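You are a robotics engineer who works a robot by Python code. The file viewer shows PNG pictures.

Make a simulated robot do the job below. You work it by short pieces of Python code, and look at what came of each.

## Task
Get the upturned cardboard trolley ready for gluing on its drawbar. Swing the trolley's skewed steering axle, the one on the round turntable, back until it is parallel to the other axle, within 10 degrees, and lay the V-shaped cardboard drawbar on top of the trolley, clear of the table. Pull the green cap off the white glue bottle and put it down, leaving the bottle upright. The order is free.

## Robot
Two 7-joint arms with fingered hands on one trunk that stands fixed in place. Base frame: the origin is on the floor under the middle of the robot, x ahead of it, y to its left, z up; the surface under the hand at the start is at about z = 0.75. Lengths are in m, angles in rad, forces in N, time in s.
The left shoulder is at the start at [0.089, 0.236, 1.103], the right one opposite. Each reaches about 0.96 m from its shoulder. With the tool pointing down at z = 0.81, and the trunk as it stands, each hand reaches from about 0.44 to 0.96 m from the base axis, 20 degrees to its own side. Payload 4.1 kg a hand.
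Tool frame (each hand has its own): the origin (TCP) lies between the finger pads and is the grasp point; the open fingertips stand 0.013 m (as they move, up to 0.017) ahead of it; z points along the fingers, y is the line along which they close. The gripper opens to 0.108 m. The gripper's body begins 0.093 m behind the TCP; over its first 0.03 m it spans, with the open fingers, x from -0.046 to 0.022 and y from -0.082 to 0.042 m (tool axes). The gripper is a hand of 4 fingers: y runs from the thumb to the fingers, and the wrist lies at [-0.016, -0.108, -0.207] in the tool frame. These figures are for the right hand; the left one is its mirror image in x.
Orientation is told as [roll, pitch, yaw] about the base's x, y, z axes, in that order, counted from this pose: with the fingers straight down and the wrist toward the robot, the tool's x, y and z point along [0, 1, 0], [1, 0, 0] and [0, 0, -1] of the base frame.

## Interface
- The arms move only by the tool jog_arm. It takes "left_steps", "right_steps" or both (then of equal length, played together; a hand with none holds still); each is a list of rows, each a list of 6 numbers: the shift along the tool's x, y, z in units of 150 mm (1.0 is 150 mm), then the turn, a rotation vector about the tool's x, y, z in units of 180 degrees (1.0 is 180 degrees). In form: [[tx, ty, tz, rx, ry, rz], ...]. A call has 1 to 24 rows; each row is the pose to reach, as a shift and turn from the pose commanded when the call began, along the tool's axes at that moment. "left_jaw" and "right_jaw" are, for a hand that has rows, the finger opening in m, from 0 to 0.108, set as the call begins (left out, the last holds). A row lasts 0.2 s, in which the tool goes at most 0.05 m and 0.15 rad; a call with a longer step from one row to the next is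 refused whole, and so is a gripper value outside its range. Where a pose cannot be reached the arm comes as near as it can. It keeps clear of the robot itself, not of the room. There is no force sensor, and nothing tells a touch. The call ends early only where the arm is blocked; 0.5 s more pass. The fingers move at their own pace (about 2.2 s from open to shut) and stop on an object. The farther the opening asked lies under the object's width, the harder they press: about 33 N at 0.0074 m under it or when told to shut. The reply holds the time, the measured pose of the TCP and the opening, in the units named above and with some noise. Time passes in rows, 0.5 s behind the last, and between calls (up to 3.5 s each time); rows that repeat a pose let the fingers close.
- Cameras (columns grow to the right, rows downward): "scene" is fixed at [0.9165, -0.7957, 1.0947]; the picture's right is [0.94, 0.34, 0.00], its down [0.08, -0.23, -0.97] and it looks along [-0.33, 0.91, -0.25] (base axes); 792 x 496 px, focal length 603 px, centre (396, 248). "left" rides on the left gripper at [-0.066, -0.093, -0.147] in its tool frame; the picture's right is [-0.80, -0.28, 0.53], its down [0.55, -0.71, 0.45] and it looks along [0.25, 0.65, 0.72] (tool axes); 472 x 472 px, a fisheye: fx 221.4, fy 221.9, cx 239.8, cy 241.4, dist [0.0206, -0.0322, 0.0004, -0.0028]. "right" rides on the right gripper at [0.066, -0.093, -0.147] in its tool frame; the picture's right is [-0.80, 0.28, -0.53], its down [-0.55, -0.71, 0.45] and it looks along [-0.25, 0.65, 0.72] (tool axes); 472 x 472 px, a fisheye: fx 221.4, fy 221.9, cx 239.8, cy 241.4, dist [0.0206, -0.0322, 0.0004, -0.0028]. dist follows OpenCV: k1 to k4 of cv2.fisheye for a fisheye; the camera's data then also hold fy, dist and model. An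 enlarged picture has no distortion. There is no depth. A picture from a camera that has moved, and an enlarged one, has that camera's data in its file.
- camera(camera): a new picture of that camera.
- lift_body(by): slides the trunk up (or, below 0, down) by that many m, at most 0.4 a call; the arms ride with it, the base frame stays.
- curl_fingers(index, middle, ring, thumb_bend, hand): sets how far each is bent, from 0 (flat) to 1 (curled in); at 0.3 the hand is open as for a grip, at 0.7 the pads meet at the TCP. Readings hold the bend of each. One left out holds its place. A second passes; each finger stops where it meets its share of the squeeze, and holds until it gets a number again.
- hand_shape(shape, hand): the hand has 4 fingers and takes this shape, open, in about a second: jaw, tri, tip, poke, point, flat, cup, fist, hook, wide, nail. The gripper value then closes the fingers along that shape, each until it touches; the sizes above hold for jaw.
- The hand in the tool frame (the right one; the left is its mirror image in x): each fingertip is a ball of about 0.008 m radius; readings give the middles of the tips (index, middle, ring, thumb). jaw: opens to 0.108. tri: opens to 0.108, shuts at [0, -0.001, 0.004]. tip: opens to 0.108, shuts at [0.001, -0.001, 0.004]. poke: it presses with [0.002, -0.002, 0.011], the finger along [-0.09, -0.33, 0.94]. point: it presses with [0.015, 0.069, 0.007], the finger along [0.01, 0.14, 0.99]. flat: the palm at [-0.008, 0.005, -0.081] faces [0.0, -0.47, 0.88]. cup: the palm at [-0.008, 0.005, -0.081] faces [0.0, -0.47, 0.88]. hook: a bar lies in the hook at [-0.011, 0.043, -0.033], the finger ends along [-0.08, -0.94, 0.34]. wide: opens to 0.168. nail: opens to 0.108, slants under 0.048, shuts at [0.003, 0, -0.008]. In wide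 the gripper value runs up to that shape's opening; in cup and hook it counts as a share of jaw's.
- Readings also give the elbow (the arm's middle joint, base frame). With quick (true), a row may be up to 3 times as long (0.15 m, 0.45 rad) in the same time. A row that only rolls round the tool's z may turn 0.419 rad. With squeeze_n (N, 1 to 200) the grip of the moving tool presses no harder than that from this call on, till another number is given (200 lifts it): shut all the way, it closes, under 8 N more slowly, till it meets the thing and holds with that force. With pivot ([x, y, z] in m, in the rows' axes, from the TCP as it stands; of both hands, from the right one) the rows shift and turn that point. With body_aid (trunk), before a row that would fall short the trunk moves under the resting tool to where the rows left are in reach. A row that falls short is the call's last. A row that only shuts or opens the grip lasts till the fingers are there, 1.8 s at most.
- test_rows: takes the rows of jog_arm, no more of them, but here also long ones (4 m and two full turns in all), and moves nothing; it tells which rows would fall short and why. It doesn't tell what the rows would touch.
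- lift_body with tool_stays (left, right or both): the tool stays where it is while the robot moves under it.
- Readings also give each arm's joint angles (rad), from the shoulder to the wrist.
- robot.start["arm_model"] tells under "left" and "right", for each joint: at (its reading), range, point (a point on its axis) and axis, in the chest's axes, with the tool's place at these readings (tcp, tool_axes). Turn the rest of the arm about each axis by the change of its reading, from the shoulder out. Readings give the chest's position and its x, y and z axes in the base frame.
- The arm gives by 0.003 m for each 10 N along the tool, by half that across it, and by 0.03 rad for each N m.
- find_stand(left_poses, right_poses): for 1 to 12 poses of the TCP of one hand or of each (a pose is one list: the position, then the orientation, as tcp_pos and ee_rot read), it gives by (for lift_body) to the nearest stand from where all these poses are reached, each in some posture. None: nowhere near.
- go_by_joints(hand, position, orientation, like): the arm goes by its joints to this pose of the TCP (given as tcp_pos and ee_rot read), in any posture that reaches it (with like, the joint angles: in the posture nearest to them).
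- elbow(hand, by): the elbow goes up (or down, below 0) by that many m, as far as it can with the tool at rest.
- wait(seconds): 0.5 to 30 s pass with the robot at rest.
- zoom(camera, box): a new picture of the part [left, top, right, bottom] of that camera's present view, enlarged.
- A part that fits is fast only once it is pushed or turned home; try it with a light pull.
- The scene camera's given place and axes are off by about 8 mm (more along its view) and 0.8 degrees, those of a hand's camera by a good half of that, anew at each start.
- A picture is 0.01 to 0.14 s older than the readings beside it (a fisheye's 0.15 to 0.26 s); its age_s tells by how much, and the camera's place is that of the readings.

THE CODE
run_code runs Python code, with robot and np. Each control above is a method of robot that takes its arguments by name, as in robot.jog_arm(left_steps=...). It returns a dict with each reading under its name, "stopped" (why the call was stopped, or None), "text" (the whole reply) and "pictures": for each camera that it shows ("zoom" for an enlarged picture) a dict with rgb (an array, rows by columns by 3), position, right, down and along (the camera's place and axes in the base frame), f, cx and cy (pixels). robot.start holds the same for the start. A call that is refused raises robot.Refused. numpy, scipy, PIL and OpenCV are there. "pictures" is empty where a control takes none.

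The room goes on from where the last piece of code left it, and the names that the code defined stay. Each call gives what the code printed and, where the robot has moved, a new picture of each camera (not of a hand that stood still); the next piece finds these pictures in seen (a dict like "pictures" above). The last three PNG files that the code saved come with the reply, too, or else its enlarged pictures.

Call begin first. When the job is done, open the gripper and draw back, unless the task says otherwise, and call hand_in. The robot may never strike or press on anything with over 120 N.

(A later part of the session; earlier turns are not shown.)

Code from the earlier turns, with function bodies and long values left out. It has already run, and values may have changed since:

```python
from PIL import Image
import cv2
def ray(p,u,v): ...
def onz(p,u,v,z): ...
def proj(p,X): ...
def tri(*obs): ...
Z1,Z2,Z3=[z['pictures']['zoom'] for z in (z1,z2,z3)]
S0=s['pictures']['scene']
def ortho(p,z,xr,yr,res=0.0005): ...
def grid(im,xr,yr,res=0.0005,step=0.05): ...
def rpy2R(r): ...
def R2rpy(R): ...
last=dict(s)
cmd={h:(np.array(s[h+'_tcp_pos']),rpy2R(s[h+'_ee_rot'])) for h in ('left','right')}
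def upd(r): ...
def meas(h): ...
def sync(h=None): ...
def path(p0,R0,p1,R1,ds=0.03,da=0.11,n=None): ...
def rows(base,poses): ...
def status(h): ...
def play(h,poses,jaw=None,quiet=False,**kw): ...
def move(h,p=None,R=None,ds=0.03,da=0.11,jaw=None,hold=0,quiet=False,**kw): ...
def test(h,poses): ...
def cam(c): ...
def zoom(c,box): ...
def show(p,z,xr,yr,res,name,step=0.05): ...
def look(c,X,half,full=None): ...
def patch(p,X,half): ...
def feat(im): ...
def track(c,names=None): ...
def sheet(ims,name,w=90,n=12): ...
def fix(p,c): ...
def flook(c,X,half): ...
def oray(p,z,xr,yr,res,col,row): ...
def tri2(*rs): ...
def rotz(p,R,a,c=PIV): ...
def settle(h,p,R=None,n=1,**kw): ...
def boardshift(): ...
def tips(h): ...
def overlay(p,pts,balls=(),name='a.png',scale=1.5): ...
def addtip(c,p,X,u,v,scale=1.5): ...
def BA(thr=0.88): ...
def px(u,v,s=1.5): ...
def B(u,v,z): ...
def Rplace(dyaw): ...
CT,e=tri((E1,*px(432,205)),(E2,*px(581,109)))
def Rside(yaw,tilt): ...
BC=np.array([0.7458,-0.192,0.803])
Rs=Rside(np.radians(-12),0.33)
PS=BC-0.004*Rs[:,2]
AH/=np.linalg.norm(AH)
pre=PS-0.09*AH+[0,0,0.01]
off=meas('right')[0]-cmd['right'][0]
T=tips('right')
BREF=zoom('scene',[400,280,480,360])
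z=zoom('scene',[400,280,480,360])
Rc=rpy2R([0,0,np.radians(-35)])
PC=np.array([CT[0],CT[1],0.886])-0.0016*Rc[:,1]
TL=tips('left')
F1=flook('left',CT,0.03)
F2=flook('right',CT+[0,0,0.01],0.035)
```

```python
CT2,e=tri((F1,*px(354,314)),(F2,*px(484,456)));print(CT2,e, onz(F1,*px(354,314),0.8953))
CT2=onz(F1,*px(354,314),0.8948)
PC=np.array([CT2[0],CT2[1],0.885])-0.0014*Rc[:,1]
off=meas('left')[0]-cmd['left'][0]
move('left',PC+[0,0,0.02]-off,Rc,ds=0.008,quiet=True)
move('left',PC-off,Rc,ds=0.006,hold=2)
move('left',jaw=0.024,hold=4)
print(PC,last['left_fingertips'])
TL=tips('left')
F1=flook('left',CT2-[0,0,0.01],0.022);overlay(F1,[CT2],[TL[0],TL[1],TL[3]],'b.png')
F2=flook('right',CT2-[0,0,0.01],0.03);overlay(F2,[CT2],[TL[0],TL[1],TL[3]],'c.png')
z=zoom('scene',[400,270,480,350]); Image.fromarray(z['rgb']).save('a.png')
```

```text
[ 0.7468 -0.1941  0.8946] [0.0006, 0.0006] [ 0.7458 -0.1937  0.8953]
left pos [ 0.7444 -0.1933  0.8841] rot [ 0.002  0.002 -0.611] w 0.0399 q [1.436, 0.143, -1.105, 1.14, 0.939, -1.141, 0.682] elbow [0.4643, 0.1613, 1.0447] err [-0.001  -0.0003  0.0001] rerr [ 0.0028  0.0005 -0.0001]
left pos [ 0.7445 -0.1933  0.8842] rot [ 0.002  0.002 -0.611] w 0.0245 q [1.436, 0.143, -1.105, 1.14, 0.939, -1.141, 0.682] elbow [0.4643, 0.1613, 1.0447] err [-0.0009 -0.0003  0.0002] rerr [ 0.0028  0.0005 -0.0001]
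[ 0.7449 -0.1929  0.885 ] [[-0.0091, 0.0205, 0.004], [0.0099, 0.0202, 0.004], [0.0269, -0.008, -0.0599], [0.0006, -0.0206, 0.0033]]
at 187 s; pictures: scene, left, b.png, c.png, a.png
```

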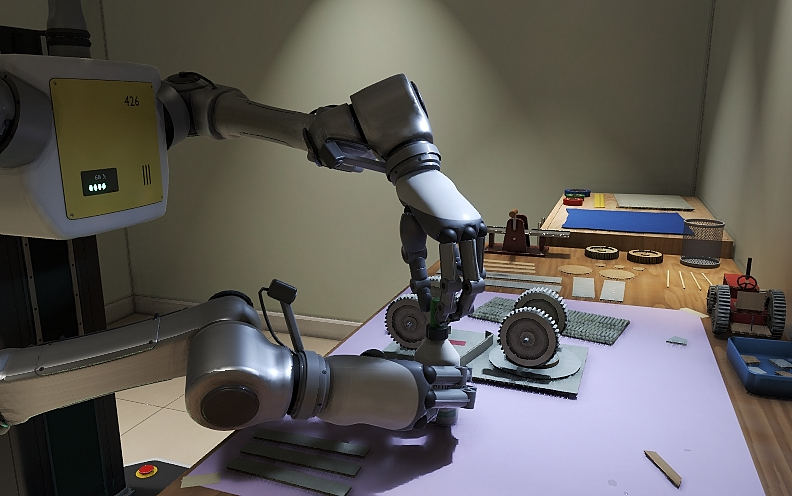

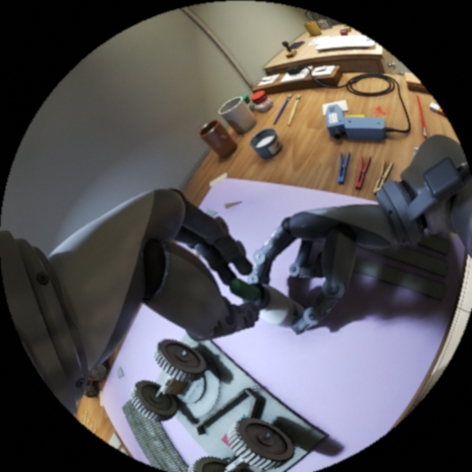

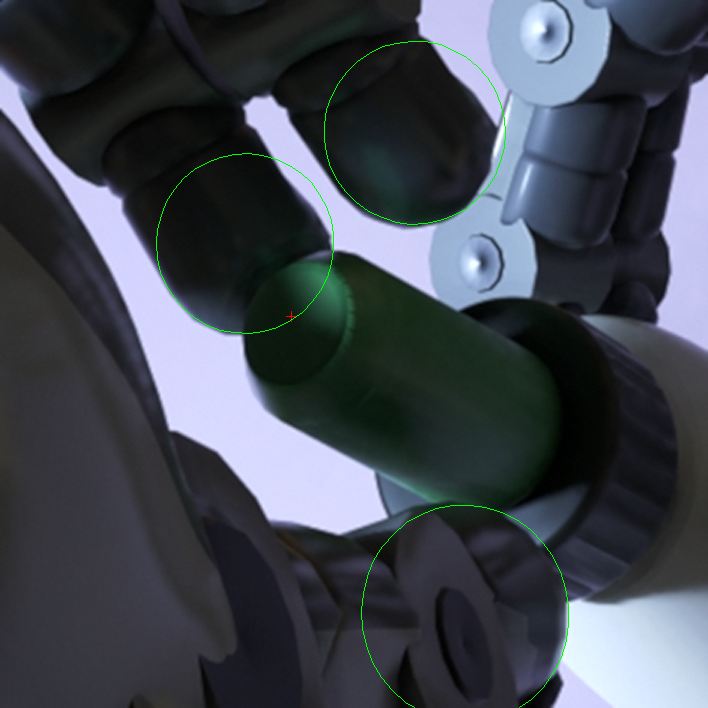

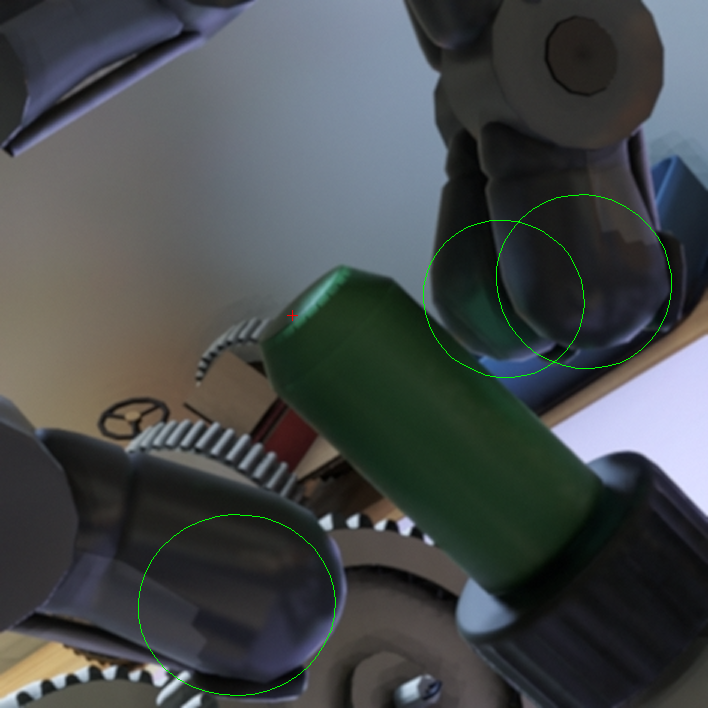

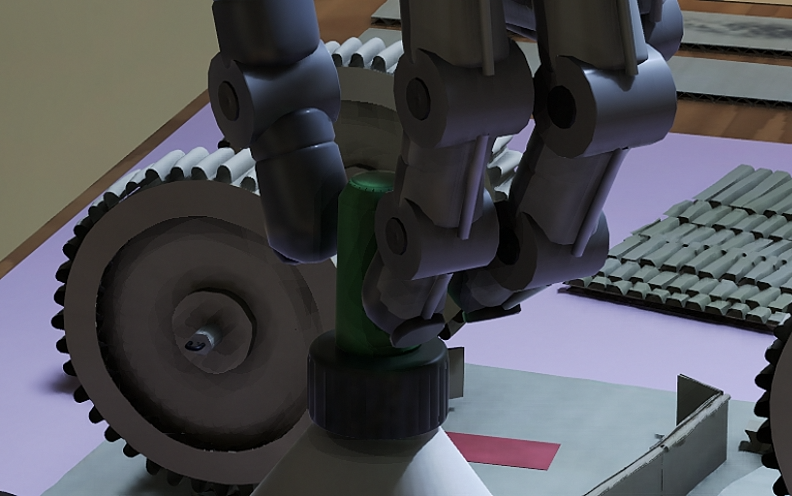

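```python
move('left',jaw=0.0,hold=5,squeeze_n=6)
print(last['left_fingertips'])
move('left',jaw=0.0,hold=4,squeeze_n=16)
print(last['left_fingertips'])
za_=zoom('right',[120,160,270,330]); Image.fromarray(za_['rgb']).save('a.png')
PCG=meas('left'); PCc=cmd['left'][0].copy()
move('left',PCc+[0,0,0.008],ds=0.001,hold=1)
status('right'); print(last['left_fingertips'],last['right_fingertips'])
z=zoom('right',[120,160,270,330]); Image.fromarray(z['rgb']).save('b.png')
z=zoom('scene',[380,270,500,440]); Image.fromarray(z['rgb']).save('c.png')
```

```text
left pos [ 0.7444 -0.1934  0.8842] rot [ 0.002  0.002 -0.611] w 0.0091 q [1.436, 0.143, -1.105, 1.14, 0.939, -1.141, 0.682] elbow [0.4643, 0.1613, 1.0447] err [-0.001  -0.0004  0.0002] rerr [ 0.0028  0.0005 -0.0001]
[[-0.0087, 0.0115, 0.0045], [0.0101, 0.011, 0.005], [0.0273, -0.0055, -0.0677], [-0.0001, -0.0125, 0.0033]]
left pos [ 0.7444 -0.1932  0.8843] rot [ 0.002  0.002 -0.611] w 0.007 q [1.436, 0.143, -1.105, 1.14, 0.939, -1.141, 0.684] elbow [0.4643, 0.1613, 1.0447] err [-0.001  -0.0002  0.0003] rerr [ 0.0028  0.0005 -0.0001]
[[-0.0099, 0.0111, 0.0047], [0.009, 0.0108, 0.0037], [0.0274, -0.0051, -0.0692], [0.0002, -0.0127, 0.0025]]
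left pos [ 0.7455 -0.1939  0.8927] rot [ 0.002  0.002 -0.611] w 0.0084 q [1.447, 0.147, -1.098, 1.143, 0.946, -1.154, 0.682] elbow [0.4624, 0.1604, 1.052] err [ 0.0001 -0.0009  0.0007] rerr [ 0.0028  0.0005 -0.0001]
right pos [ 0.7458 -0.196   0.8039] rot [ 1.242  0.003 -0.209] w 0.0454 q [0.461, 0.7, -0.424, 1.656, 1.183, -0.485, 1.011] elbow [0.2636, -0.4584, 0.8368] err [-0.001   0.001   0.0011] rerr [0.0018 0.0027 0.0004]
[[-0.0088, 0.0105, 0.0044], [0.0105, 0.0099, 0.0042], [0.027, -0.0052, -0.071], [0.0002, -0.0127, 0.0025]] [[0.0088, 0.0299, 0.0037], [-0.0088, 0.0309, 0.0045], [-0.0263, -0.0045, -0.0714], [-0.0022, -0.0324, 0.0022]]
at 193 s; pictures: scene, left, a.png, b.png, c.png
```

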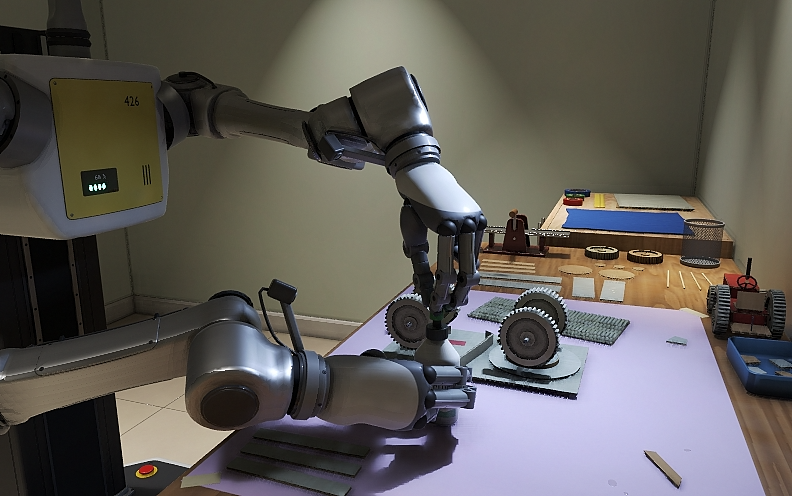

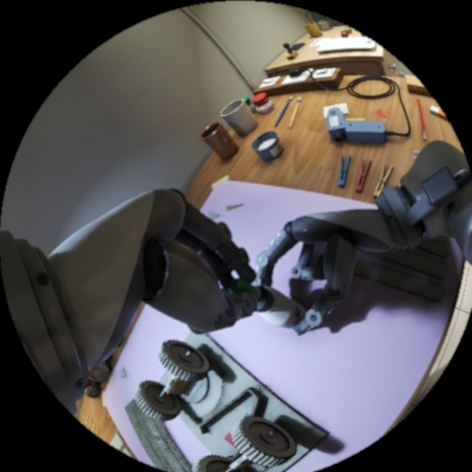

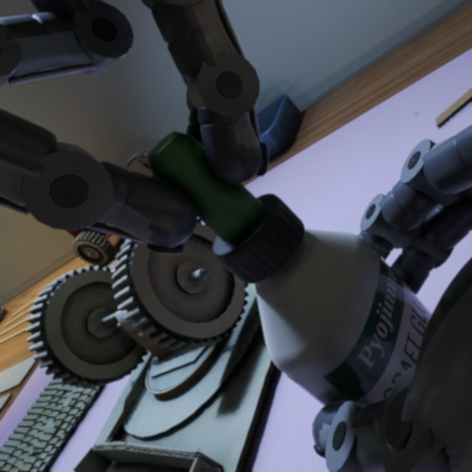

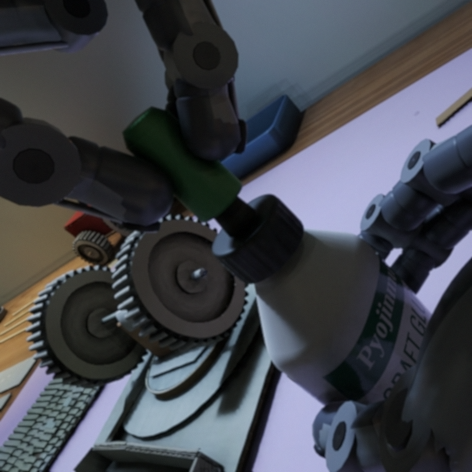

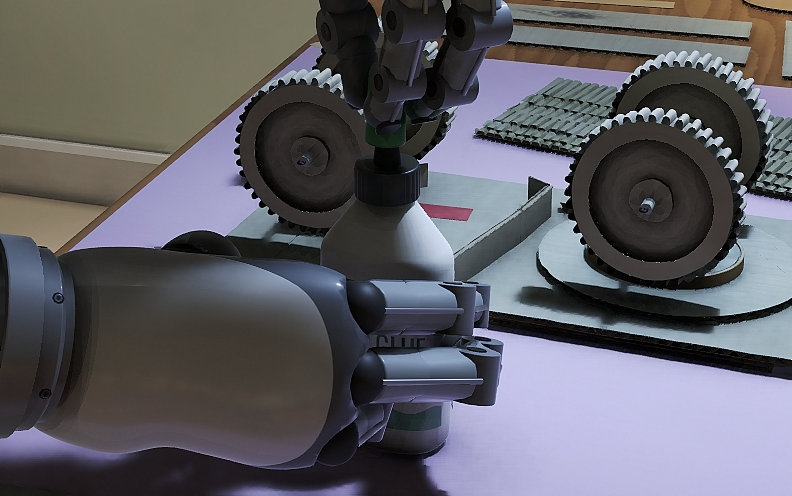

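```python
move('left',PCc+[0,0,0.02],ds=0.002,quiet=True)
move('left',PCc+[0,0,0.05],ds=0.005,hold=1)
move('left',jaw=0.0,hold=3,squeeze_n=5)
move('right',jaw=0.0,hold=3,squeeze_n=5)
print(last['left_fingertips'],last['right_fingertips'])
z=zoom('right',[70,110,250,310]); Image.fromarray(z['rgb']).save('a.png')
z=zoom('scene',[390,240,490,350]); Image.fromarray(z['rgb']).save('b.png')
```

```text
left pos [ 0.7451 -0.1935  0.9334] rot [ 0.002  0.002 -0.611] w 0.0084 q [1.503, 0.155, -1.056, 1.141, 0.988, -1.206, 0.663] elbow [0.4656, 0.1583, 1.0741] err [-0.0003 -0.0005 -0.0006] rerr [ 0.0028  0.0005 -0.0001]
left pos [ 0.7451 -0.1935  0.9334] rot [ 0.002  0.002 -0.611] w 0.0083 q [1.503, 0.155, -1.056, 1.141, 0.988, -1.206, 0.665] elbow [0.4656, 0.1583, 1.0741] err [-0.0003 -0.0005 -0.0006] rerr [ 0.0028  0.0005 -0.0001]
right pos [ 0.7458 -0.1961  0.8039] rot [ 1.242  0.003 -0.209] w 0.0464 q [0.461, 0.7, -0.424, 1.656, 1.183, -0.485, 1.011] elbow [0.2636, -0.4584, 0.8368] err [-0.001   0.0009  0.0011] rerr [0.0018 0.0027 0.0004]
[[-0.0088, 0.0105, 0.0044], [0.009, 0.0111, 0.0057], [0.0277, -0.0076, -0.0671], [0.0006, -0.0142, 0.0038]] [[0.0099, 0.031, 0.0046], [-0.0091, 0.0312, 0.004], [-0.0274, -0.0057, -0.0699], [-0.0027, -0.0326, 0.0035]]
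at 200 s; pictures: scene, left, a.png, b.png
```

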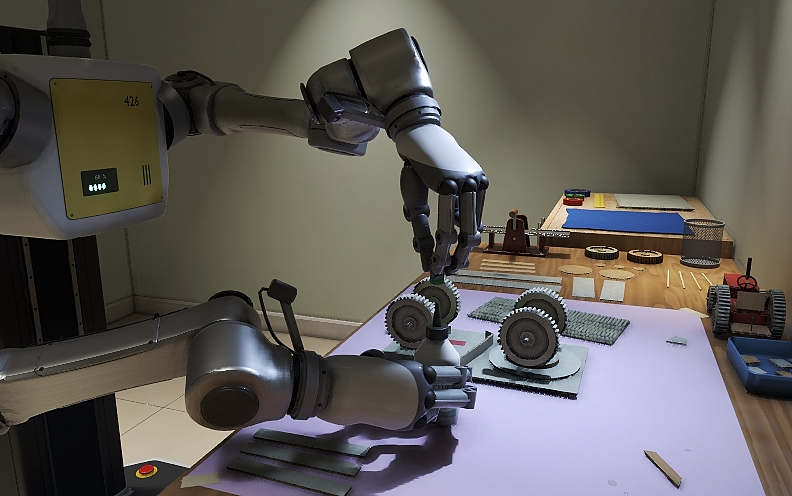

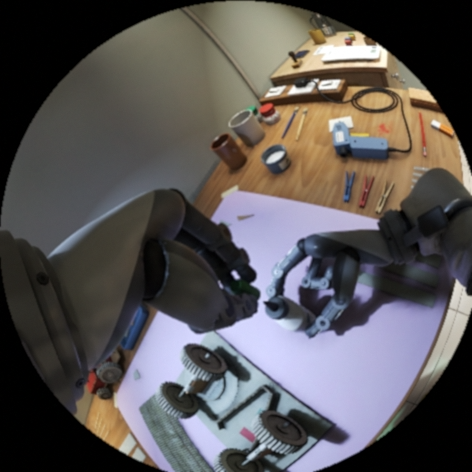

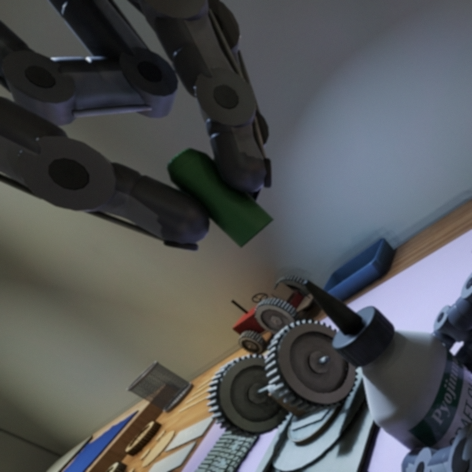

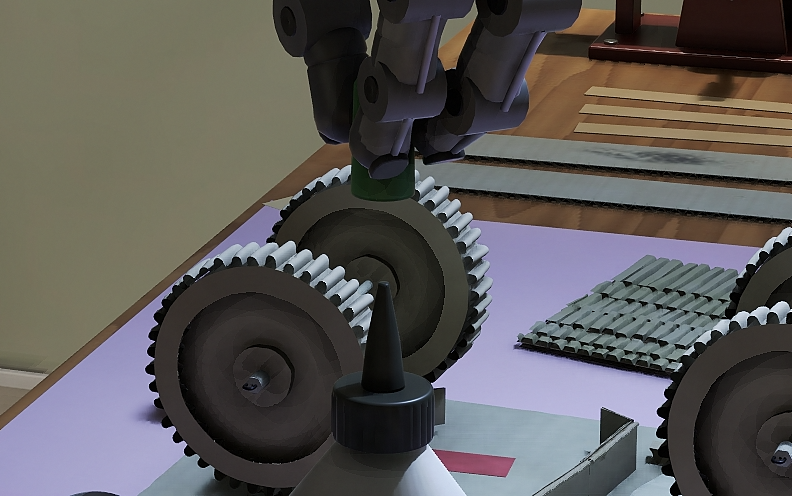

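```python
move('left',cmd['left'][0]+[0,0.03,0.03],ds=0.01,quiet=True)
move('right',jaw=0.056,hold=4,quiet=True)
move('right',jaw=0.085,hold=4)
move('right',cmd['right'][0]-0.09*AH+[0,0,0.015],ds=0.01,quiet=True)
move('right',cmd['right'][0]+[0,-0.03,0.13],ds=0.02)
z=zoom('scene',[370,280,510,440]); Image.fromarray(np.hstack([Z3['rgb'][:,230:560],z['rgb'][:,230:560]])).save('a.png')
```

```text
right pos [ 0.7458 -0.196   0.8039] rot [ 1.242  0.002 -0.209] w 0.0874 q [0.459, 0.7, -0.424, 1.655, 1.187, -0.482, 1.005] elbow [0.2658, -0.4608, 0.8394] err [-0.001   0.001   0.0011] rerr [0.0016 0.0017 0.0004]
right pos [ 0.7264 -0.3139  0.9499] rot [ 1.241  0.001 -0.209] w 0.0874 q [0.494, 1.04, -0.257, 1.759, 1.555, -0.621, 0.988] elbow [0.2434, -0.549, 0.9361] err [-0.0017  0.0011  0.0021] rerr [0.0004 0.0009 0.0004]
at 210 s; pictures: scene, right, left, a.png
```

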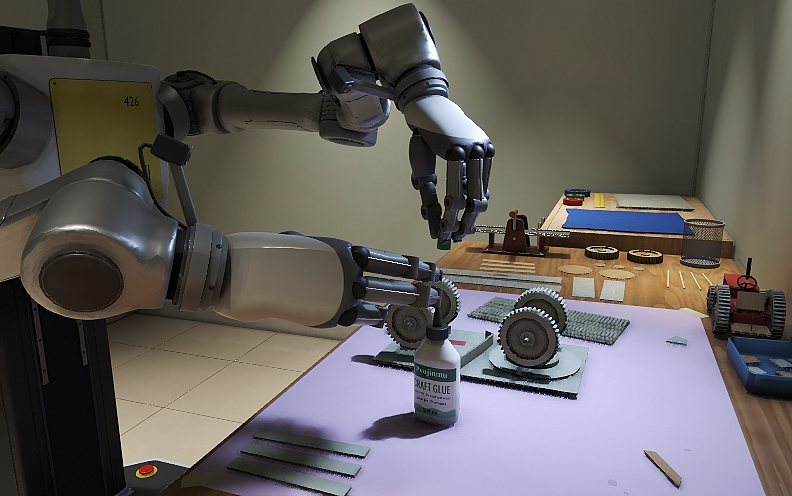

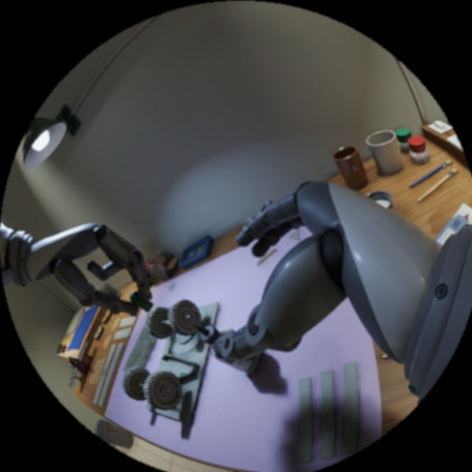

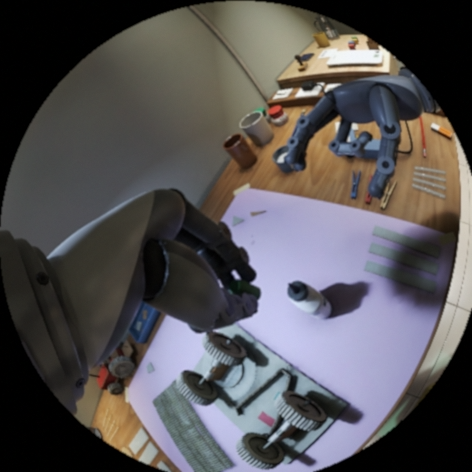

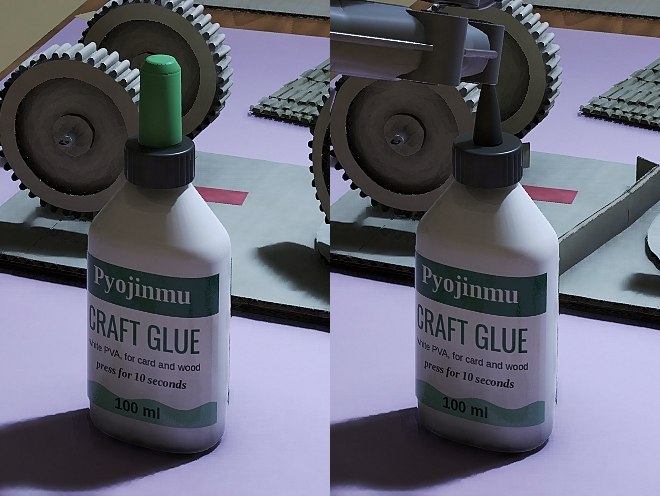

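```python
move('right',[0.70,-0.46,1.0],rpy2R([0.3,0,0.1]),ds=0.02,da=0.09)
Rd=rpy2R([0,0,np.radians(-15)])
PD=np.array([0.632,-0.19,0.0])
test('left',path(*cmd['left'],PD+[0,0,0.95],Rd,n=6)+path(PD+[0,0,0.95],Rd,PD+[0,0,0.765],Rd,n=6))
move('left',PD+[0,0,0.955],Rd,ds=0.015,quiet=True)
move('left',PD+[0,0,0.80],Rd,ds=0.012,hold=2)
print(last['left_fingertips'])
TL=tips('left')
z=zoom('scene',[290,340,420,440]); Image.fromarray(z['rgb']).save('a.png')
G1=flook('left',PD+[0,0,0.785],0.025);overlay(G1,[],[TL[0],TL[1],TL[3]],'b.png')
G2=flook('right',PD+[0,0,0.785],0.03);overlay(G2,[],[TL[0],TL[1],TL[3]],'c.png')
```

```text
right pos [ 0.6996 -0.4598  1.0017] rot [0.303 0.    0.1  ] w 0.0874 q [0.878, 1.299, -0.431, 1.566, 1.534, -1.262, 0.393] elbow [0.2735, -0.5719, 1.076] err [-0.0004  0.0002  0.0017] rerr [ 0.003   0.0003 -0.    ]
every row is in reach
left fingertips at the last pose, as now bent (base frame): [[0.64, -0.202, 0.762], [0.644, -0.185, 0.762], [0.632, -0.163, 0.833], [0.619, -0.187, 0.763]]
left pos [ 0.6301 -0.1907  0.8014] rot [ 0.003  0.    -0.257] w 0.0082 q [1.26, 0.159, -1.279, 1.552, 0.597, -1.442, 1.372] elbow [0.4511, 0.1845, 0.9777] err [-0.0019 -0.0007  0.0014] rerr [ 0.0029 -0.0008  0.0048]
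[[-0.0095, 0.0108, 0.0035], [0.0095, 0.0113, 0.0037], [0.0278, -0.0065, -0.0675], [0.0001, -0.0132, 0.0031]]
at 218 s; pictures: scene, right, left, a.png, b.png, c.png
```

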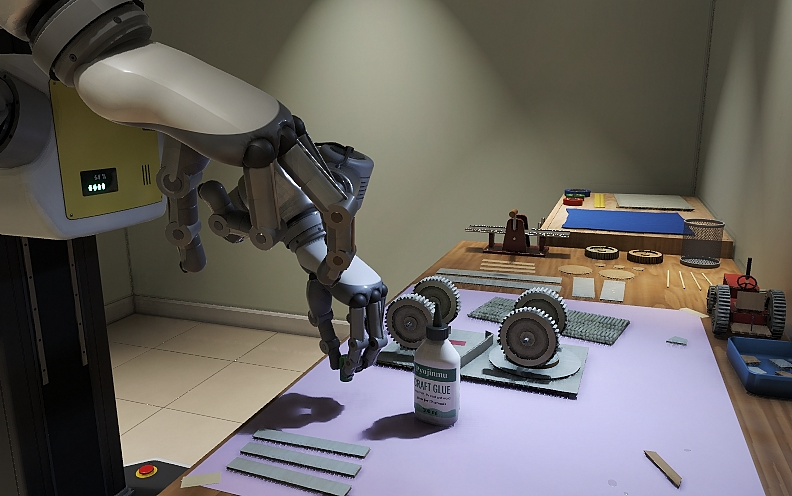

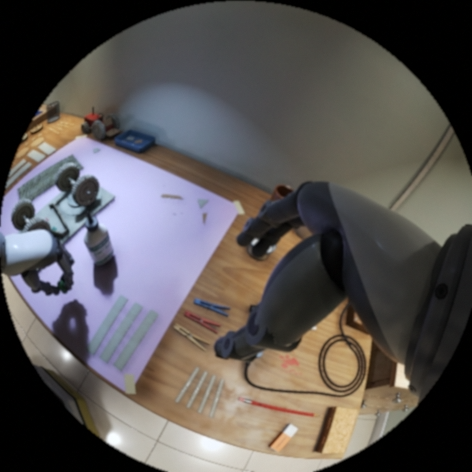

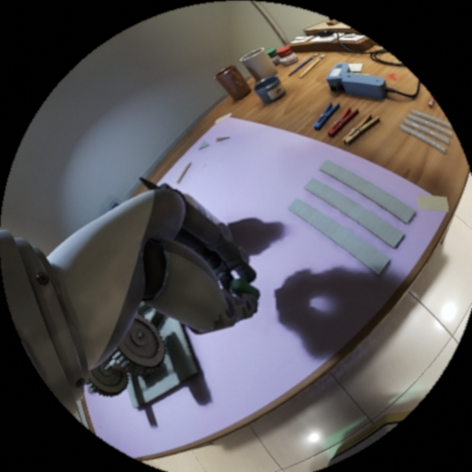

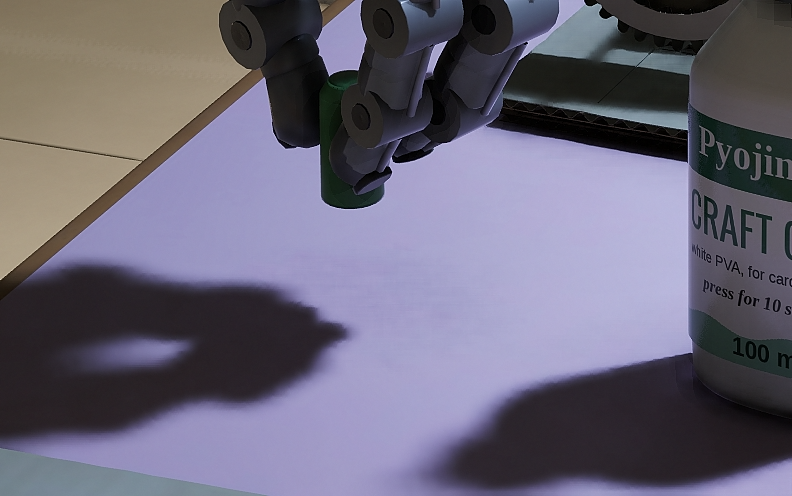

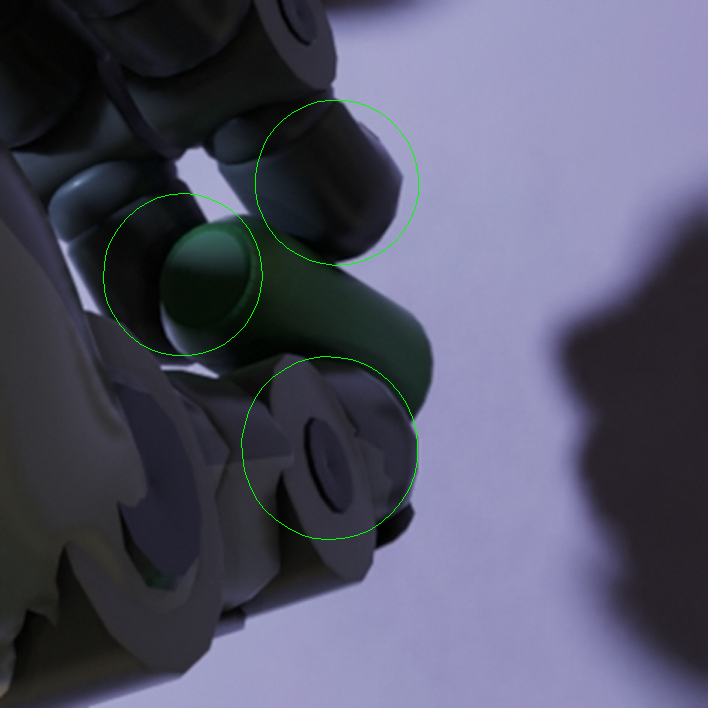

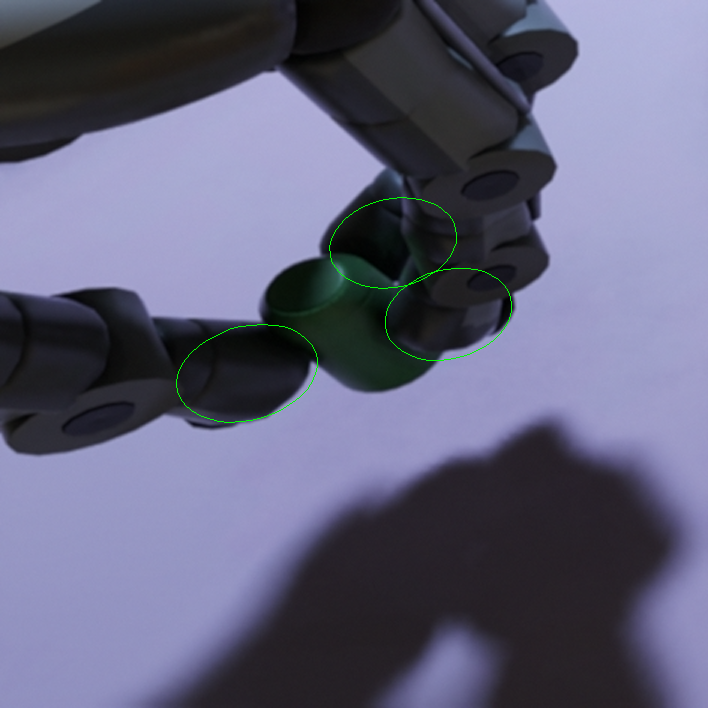

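```python
ims=[]
off=meas('left')[0]-cmd['left'][0]
for zt in (0.778,0.775,0.773):
    move('left',np.array([cmd['left'][0][0],cmd['left'][0][1],zt-off[2]]),ds=0.005,hold=2)
    z=zoom('scene',[315,365,385,425]); ims.append(z['rgb'][:,200:600])
Image.fromarray(np.hstack(ims)).save('a.png')
```

```text
left pos [ 0.6298 -0.1896  0.7784] rot [ 0.003  0.    -0.257] w 0.008 q [1.241, 0.154, -1.318, 1.525, 0.574, -1.4, 1.389] elbow [0.4474, 0.1841, 0.9715] err [-0.0022  0.0004  0.0018] rerr [ 0.0029 -0.0008  0.0048]
left pos [ 0.6302 -0.1896  0.7747] rot [ 0.003  0.    -0.257] w 0.007 q [1.236, 0.154, -1.321, 1.522, 0.569, -1.396, 1.389] elbow [0.4458, 0.1872, 0.9678] err [-0.0018  0.0004  0.0011] rerr [ 0.0029 -0.0008  0.0048]
left pos [ 0.6296 -0.1908  0.7721] rot [ 0.003  0.    -0.257] w 0.0079 q [1.232, 0.152, -1.323, 1.52, 0.567, -1.395, 1.389] elbow [0.4493, 0.186, 0.965] err [-0.0024 -0.0008  0.0005] rerr [ 0.0029 -0.0008  0.0048]
at 222 s; pictures: scene, left, a.png
```

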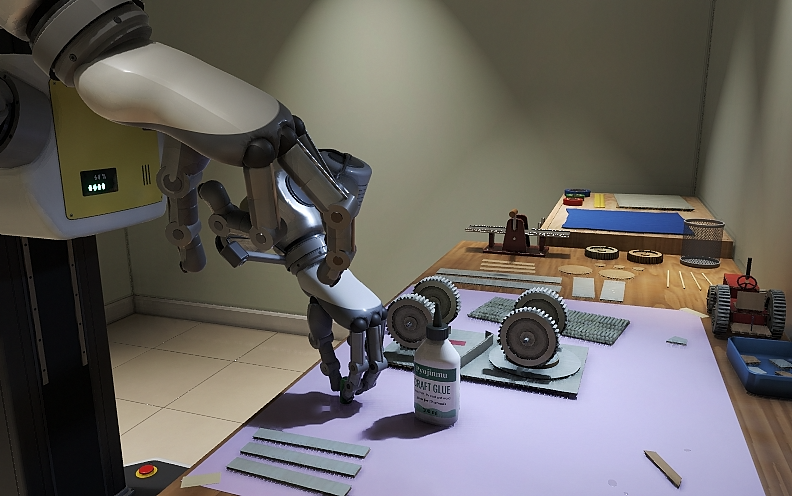

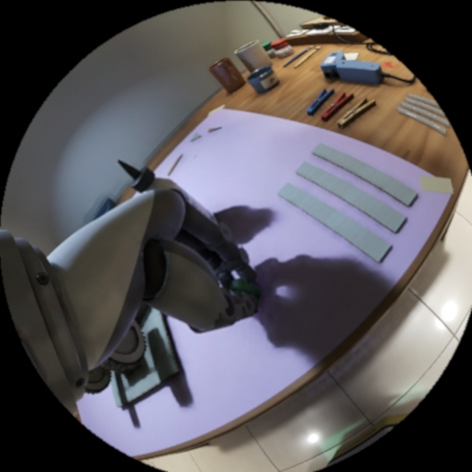

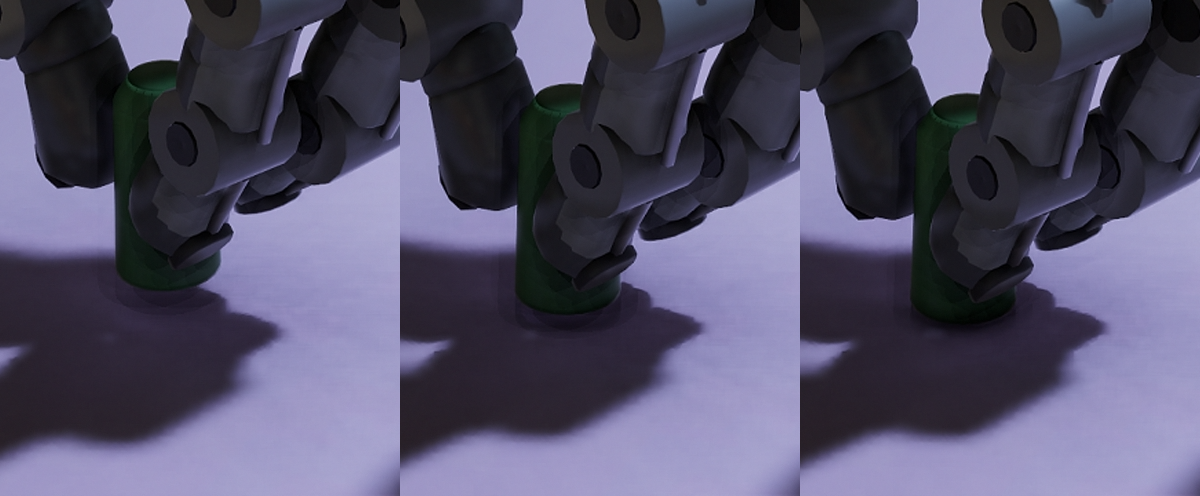

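```python
ims=[ims[-1]]
for dz in (0.001,0.001):
    move('left',cmd['left'][0]-[0,0,dz],hold=2)
    z=zoom('scene',[315,365,385,425]); ims.append(z['rgb'][:,200:600])
Image.fromarray(np.clip(np.hstack(ims).astype(float)*1.5,0,255).astype(np.uint8)).save('a.png')
```

```text
left pos [ 0.6307 -0.1889  0.7719] rot [ 0.003 -0.002 -0.257] w 0.0084 q [1.232, 0.15, -1.323, 1.517, 0.565, -1.391, 1.388] elbow [0.4493, 0.186, 0.965] err [-0.0013  0.0011  0.0013] rerr [ 0.0024 -0.0027  0.0048]
left pos [ 0.6304 -0.1886  0.7714] rot [ 0.001 -0.002 -0.259] w 0.0078 q [1.23, 0.152, -1.323, 1.518, 0.565, -1.391, 1.389] elbow [0.4446, 0.1879, 0.9623] err [-0.0016  0.0014  0.0018] rerr [ 0.0005 -0.0022  0.0028]
at 225 s; pictures: scene, a.png
```

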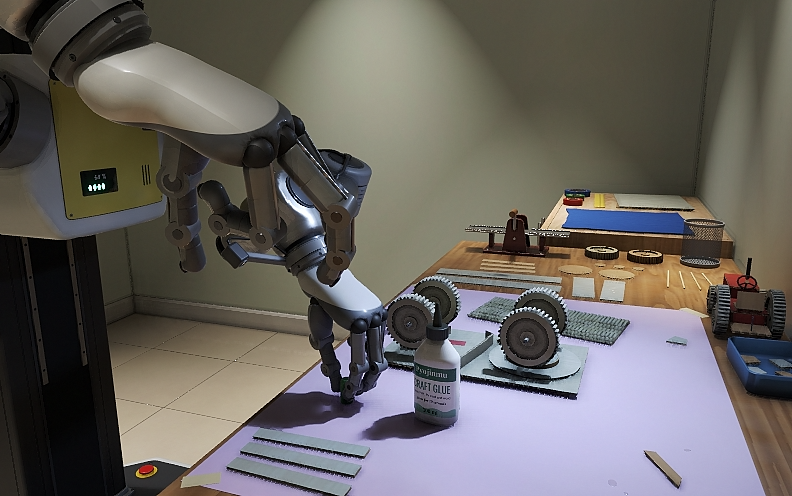

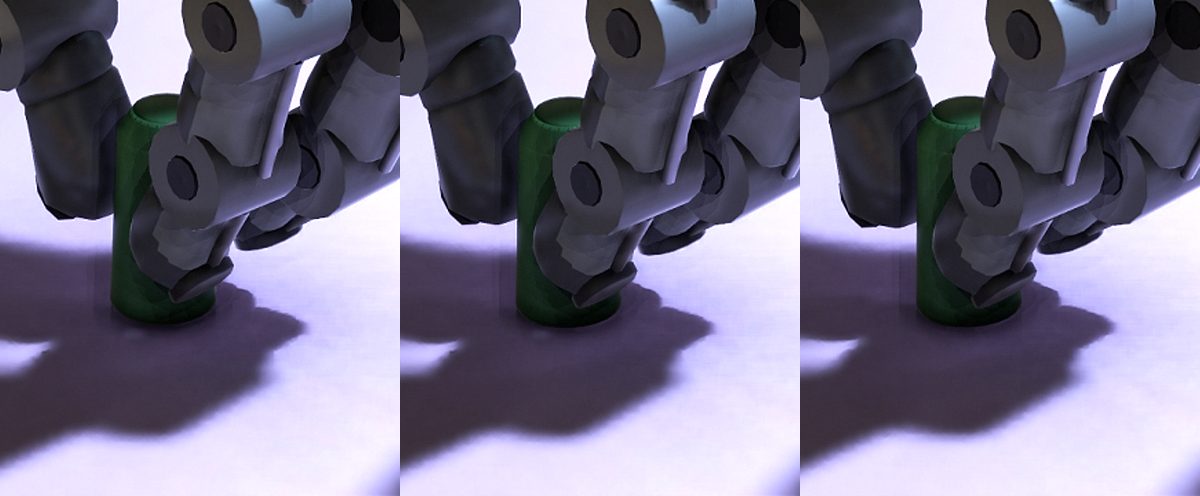

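```python
move('left',jaw=0.018,hold=4,quiet=True)
move('left',jaw=0.034,hold=4)
z=zoom('scene',[315,365,385,425]); Image.fromarray(z['rgb']).save('a.png')
move('left',cmd['left'][0]+[0,0,0.04],ds=0.006,quiet=True)
move('left',cmd['left'][0]+[0,0,0.16],ds=0.02)
z=zoom('scene',[310,280,610,440]); Image.fromarray(z['rgb']).save('b.png')
```

```text
left pos [ 0.6309 -0.1893  0.7698] rot [ 0.003  0.    -0.257] w 0.0318 q [1.229, 0.152, -1.325, 1.518, 0.564, -1.389, 1.389] elbow [0.4446, 0.1879, 0.9623] err [-0.0011  0.0007  0.0002] rerr [ 0.0029 -0.0008  0.0048]
left pos [ 0.6315 -0.1908  0.9708] rot [ 0.004  0.    -0.258] w 0.0315 q [1.492, 0.208, -1.075, 1.614, 0.833, -1.637, 1.312] elbow [0.467, 0.1761, 1.0769] err [-0.0005 -0.0008  0.0012] rerr [ 0.0039 -0.001   0.0038]
at 232 s; pictures: scene, left, a.png, b.png
```

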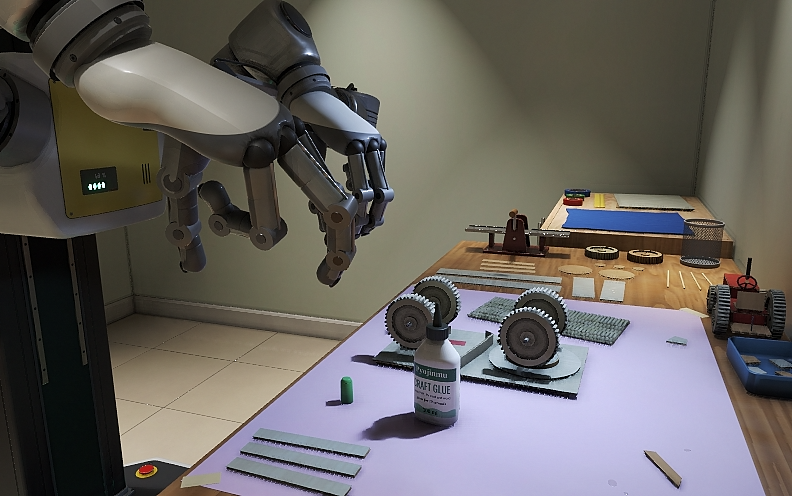

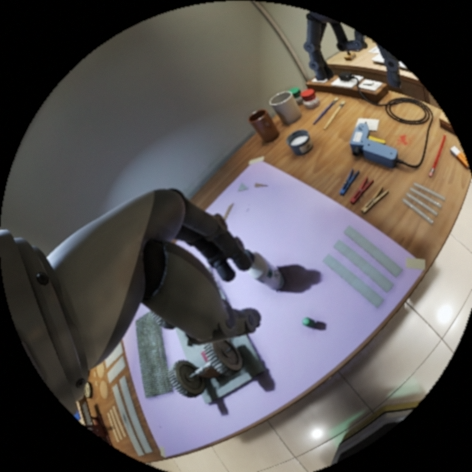

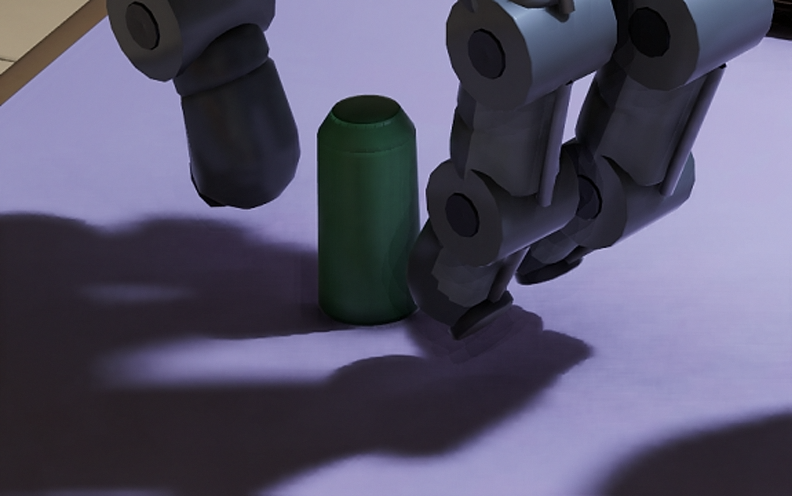

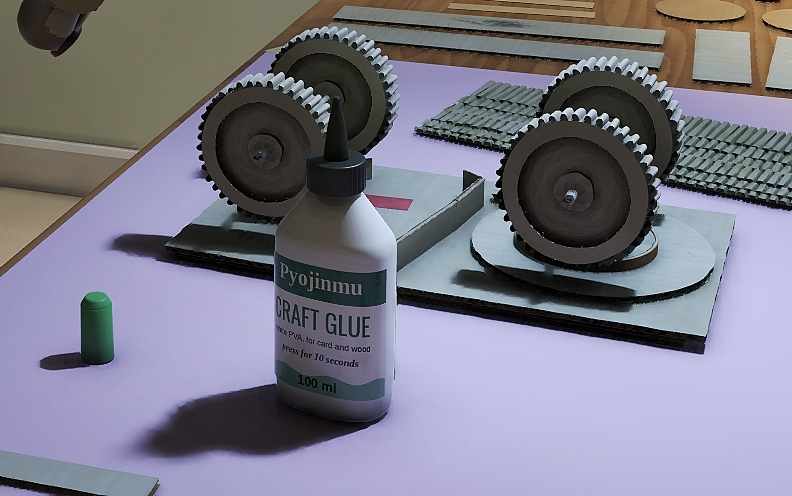

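```python
move('left',[0.80,0.055,0.97],rpy2R([-0.15,0.2,0.2]),ds=0.025,hold=3)
A7=flook('left',(0.76,-0.01,0.79),0.14);show(A7,0.812,(0.6,0.92),(-0.12,0.11),0.0003,'a.png')
move('left',[0.62,0.25,1.03],rpy2R([0,0,-0.1]),ds=0.025,quiet=True)
move('right',[0.58,-0.36,1.03],rpy2R([0,0,0.1]),ds=0.025,quiet=True)
upd(robot.hand_shape(shape='jaw',hand='left'));upd(robot.hand_shape(shape='jaw',hand='right'))
move('left',jaw=0.108,hold=2);move('right',jaw=0.108,hold=2)
upd(robot.wait(seconds=3))
z=boardshift()
SE=cam('scene')
d=cv2.absdiff(cv2.GaussianBlur(SE['rgb'],(0,0),1),cv2.GaussianBlur(S0['rgb'],(0,0),1))
Image.fromarray(np.clip(d.astype(int)*3,0,255).astype(np.uint8)).save('b.png')
z=zoom('scene',[310,280,610,440]); Image.fromarray(z['rgb']).save('c.png')
```

```text
left pos [0.7989 0.0557 0.9703] rot [-0.147  0.2    0.2  ] w 0.0315 q [1.384, 0.487, -0.874, 1.265, 0.972, -1.573, 1.176] elbow [0.4687, 0.2946, 1.0791] err [-0.0011  0.0007  0.0003] rerr [ 0.0029  0.0006 -0.0006]
left pos [0.6199 0.2491 1.0318] rot [ 0.003  0.    -0.099] w 0.1041 q [1.04, 1.121, -0.581, 2.19, 1.121, -1.651, 1.018] elbow [0.3388, 0.5284, 1.0775] err [-0.0001 -0.0009  0.0018] rerr [ 0.003  -0.0003  0.001 ]
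right pos [ 0.5779 -0.3584  1.0324] rot [0.006 0.    0.096] w 0.1044 q [0.826, 1.478, -0.447, 2.239, 1.306, -1.388, 0.876] elbow [0.2221, -0.5978, 1.1251] err [-0.0021  0.0016  0.0024] rerr [ 0.006   0.0006 -0.004 ]
px shifts (0.4 mm/px) corner, far corner, fixed hub, bottle: [(2, -3, 0.99), (-2, 0, 0.76), (1, -1, 0.73), (4, -2, 0.33)]
at 247 s; pictures: scene, right, left, a.png, b.png, c.png
```

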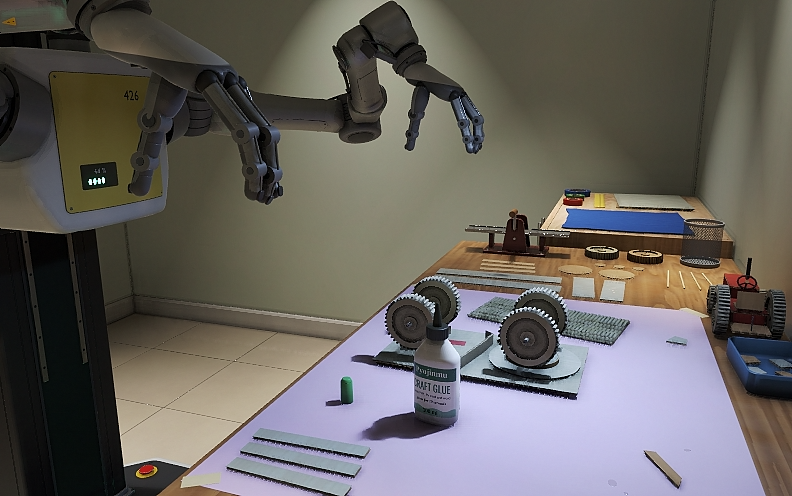

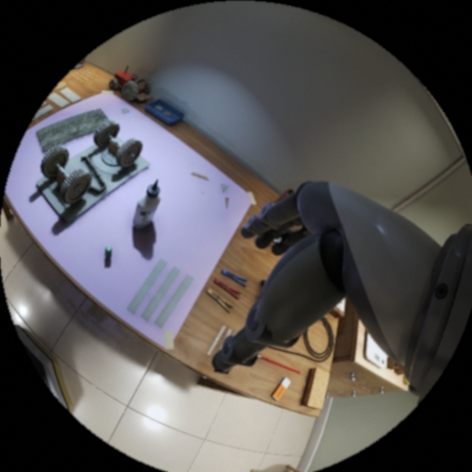

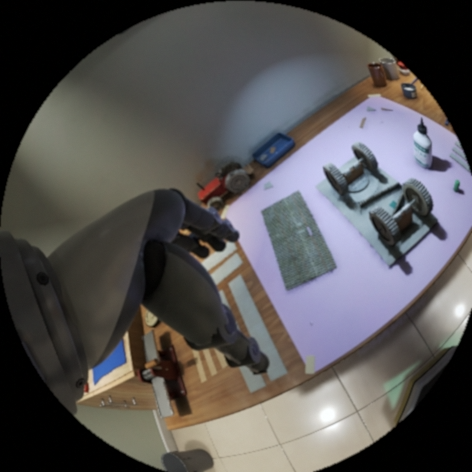

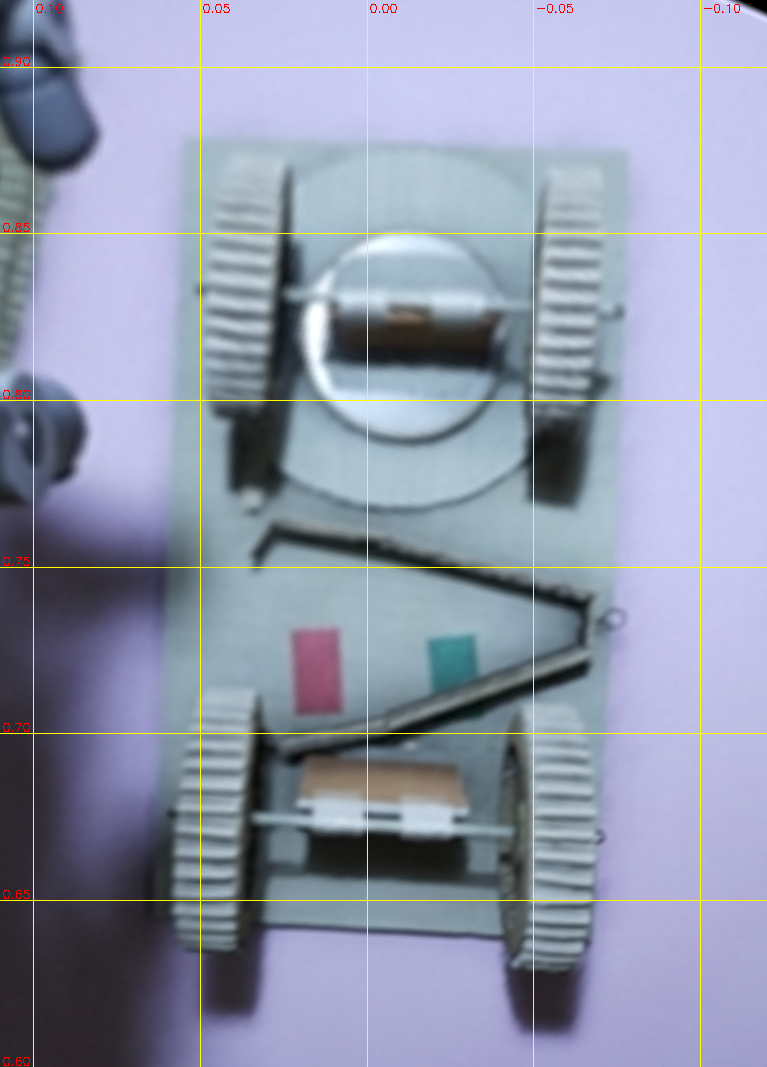

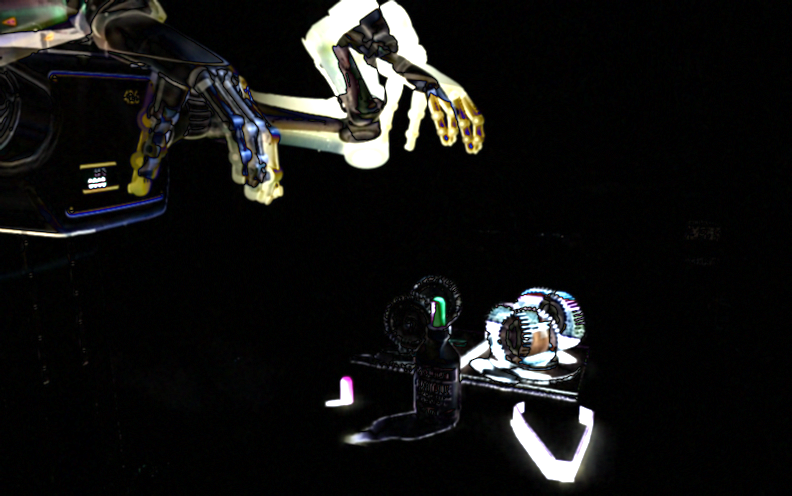

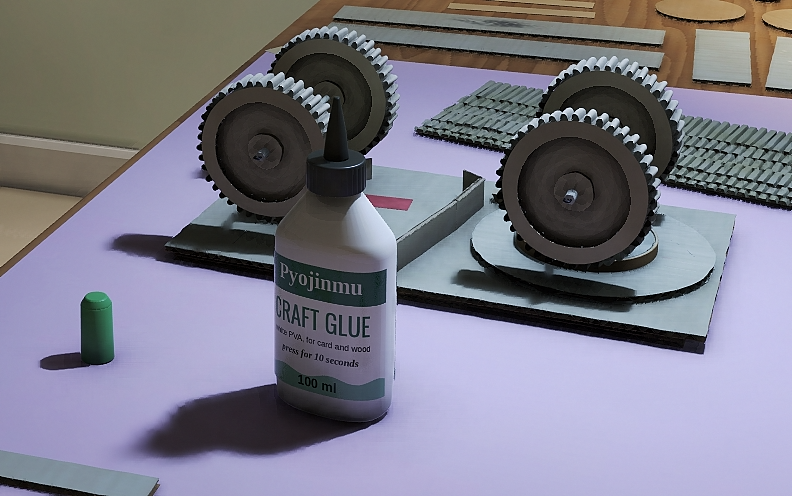

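Request:
hand_in()

```text
Handed in.
```

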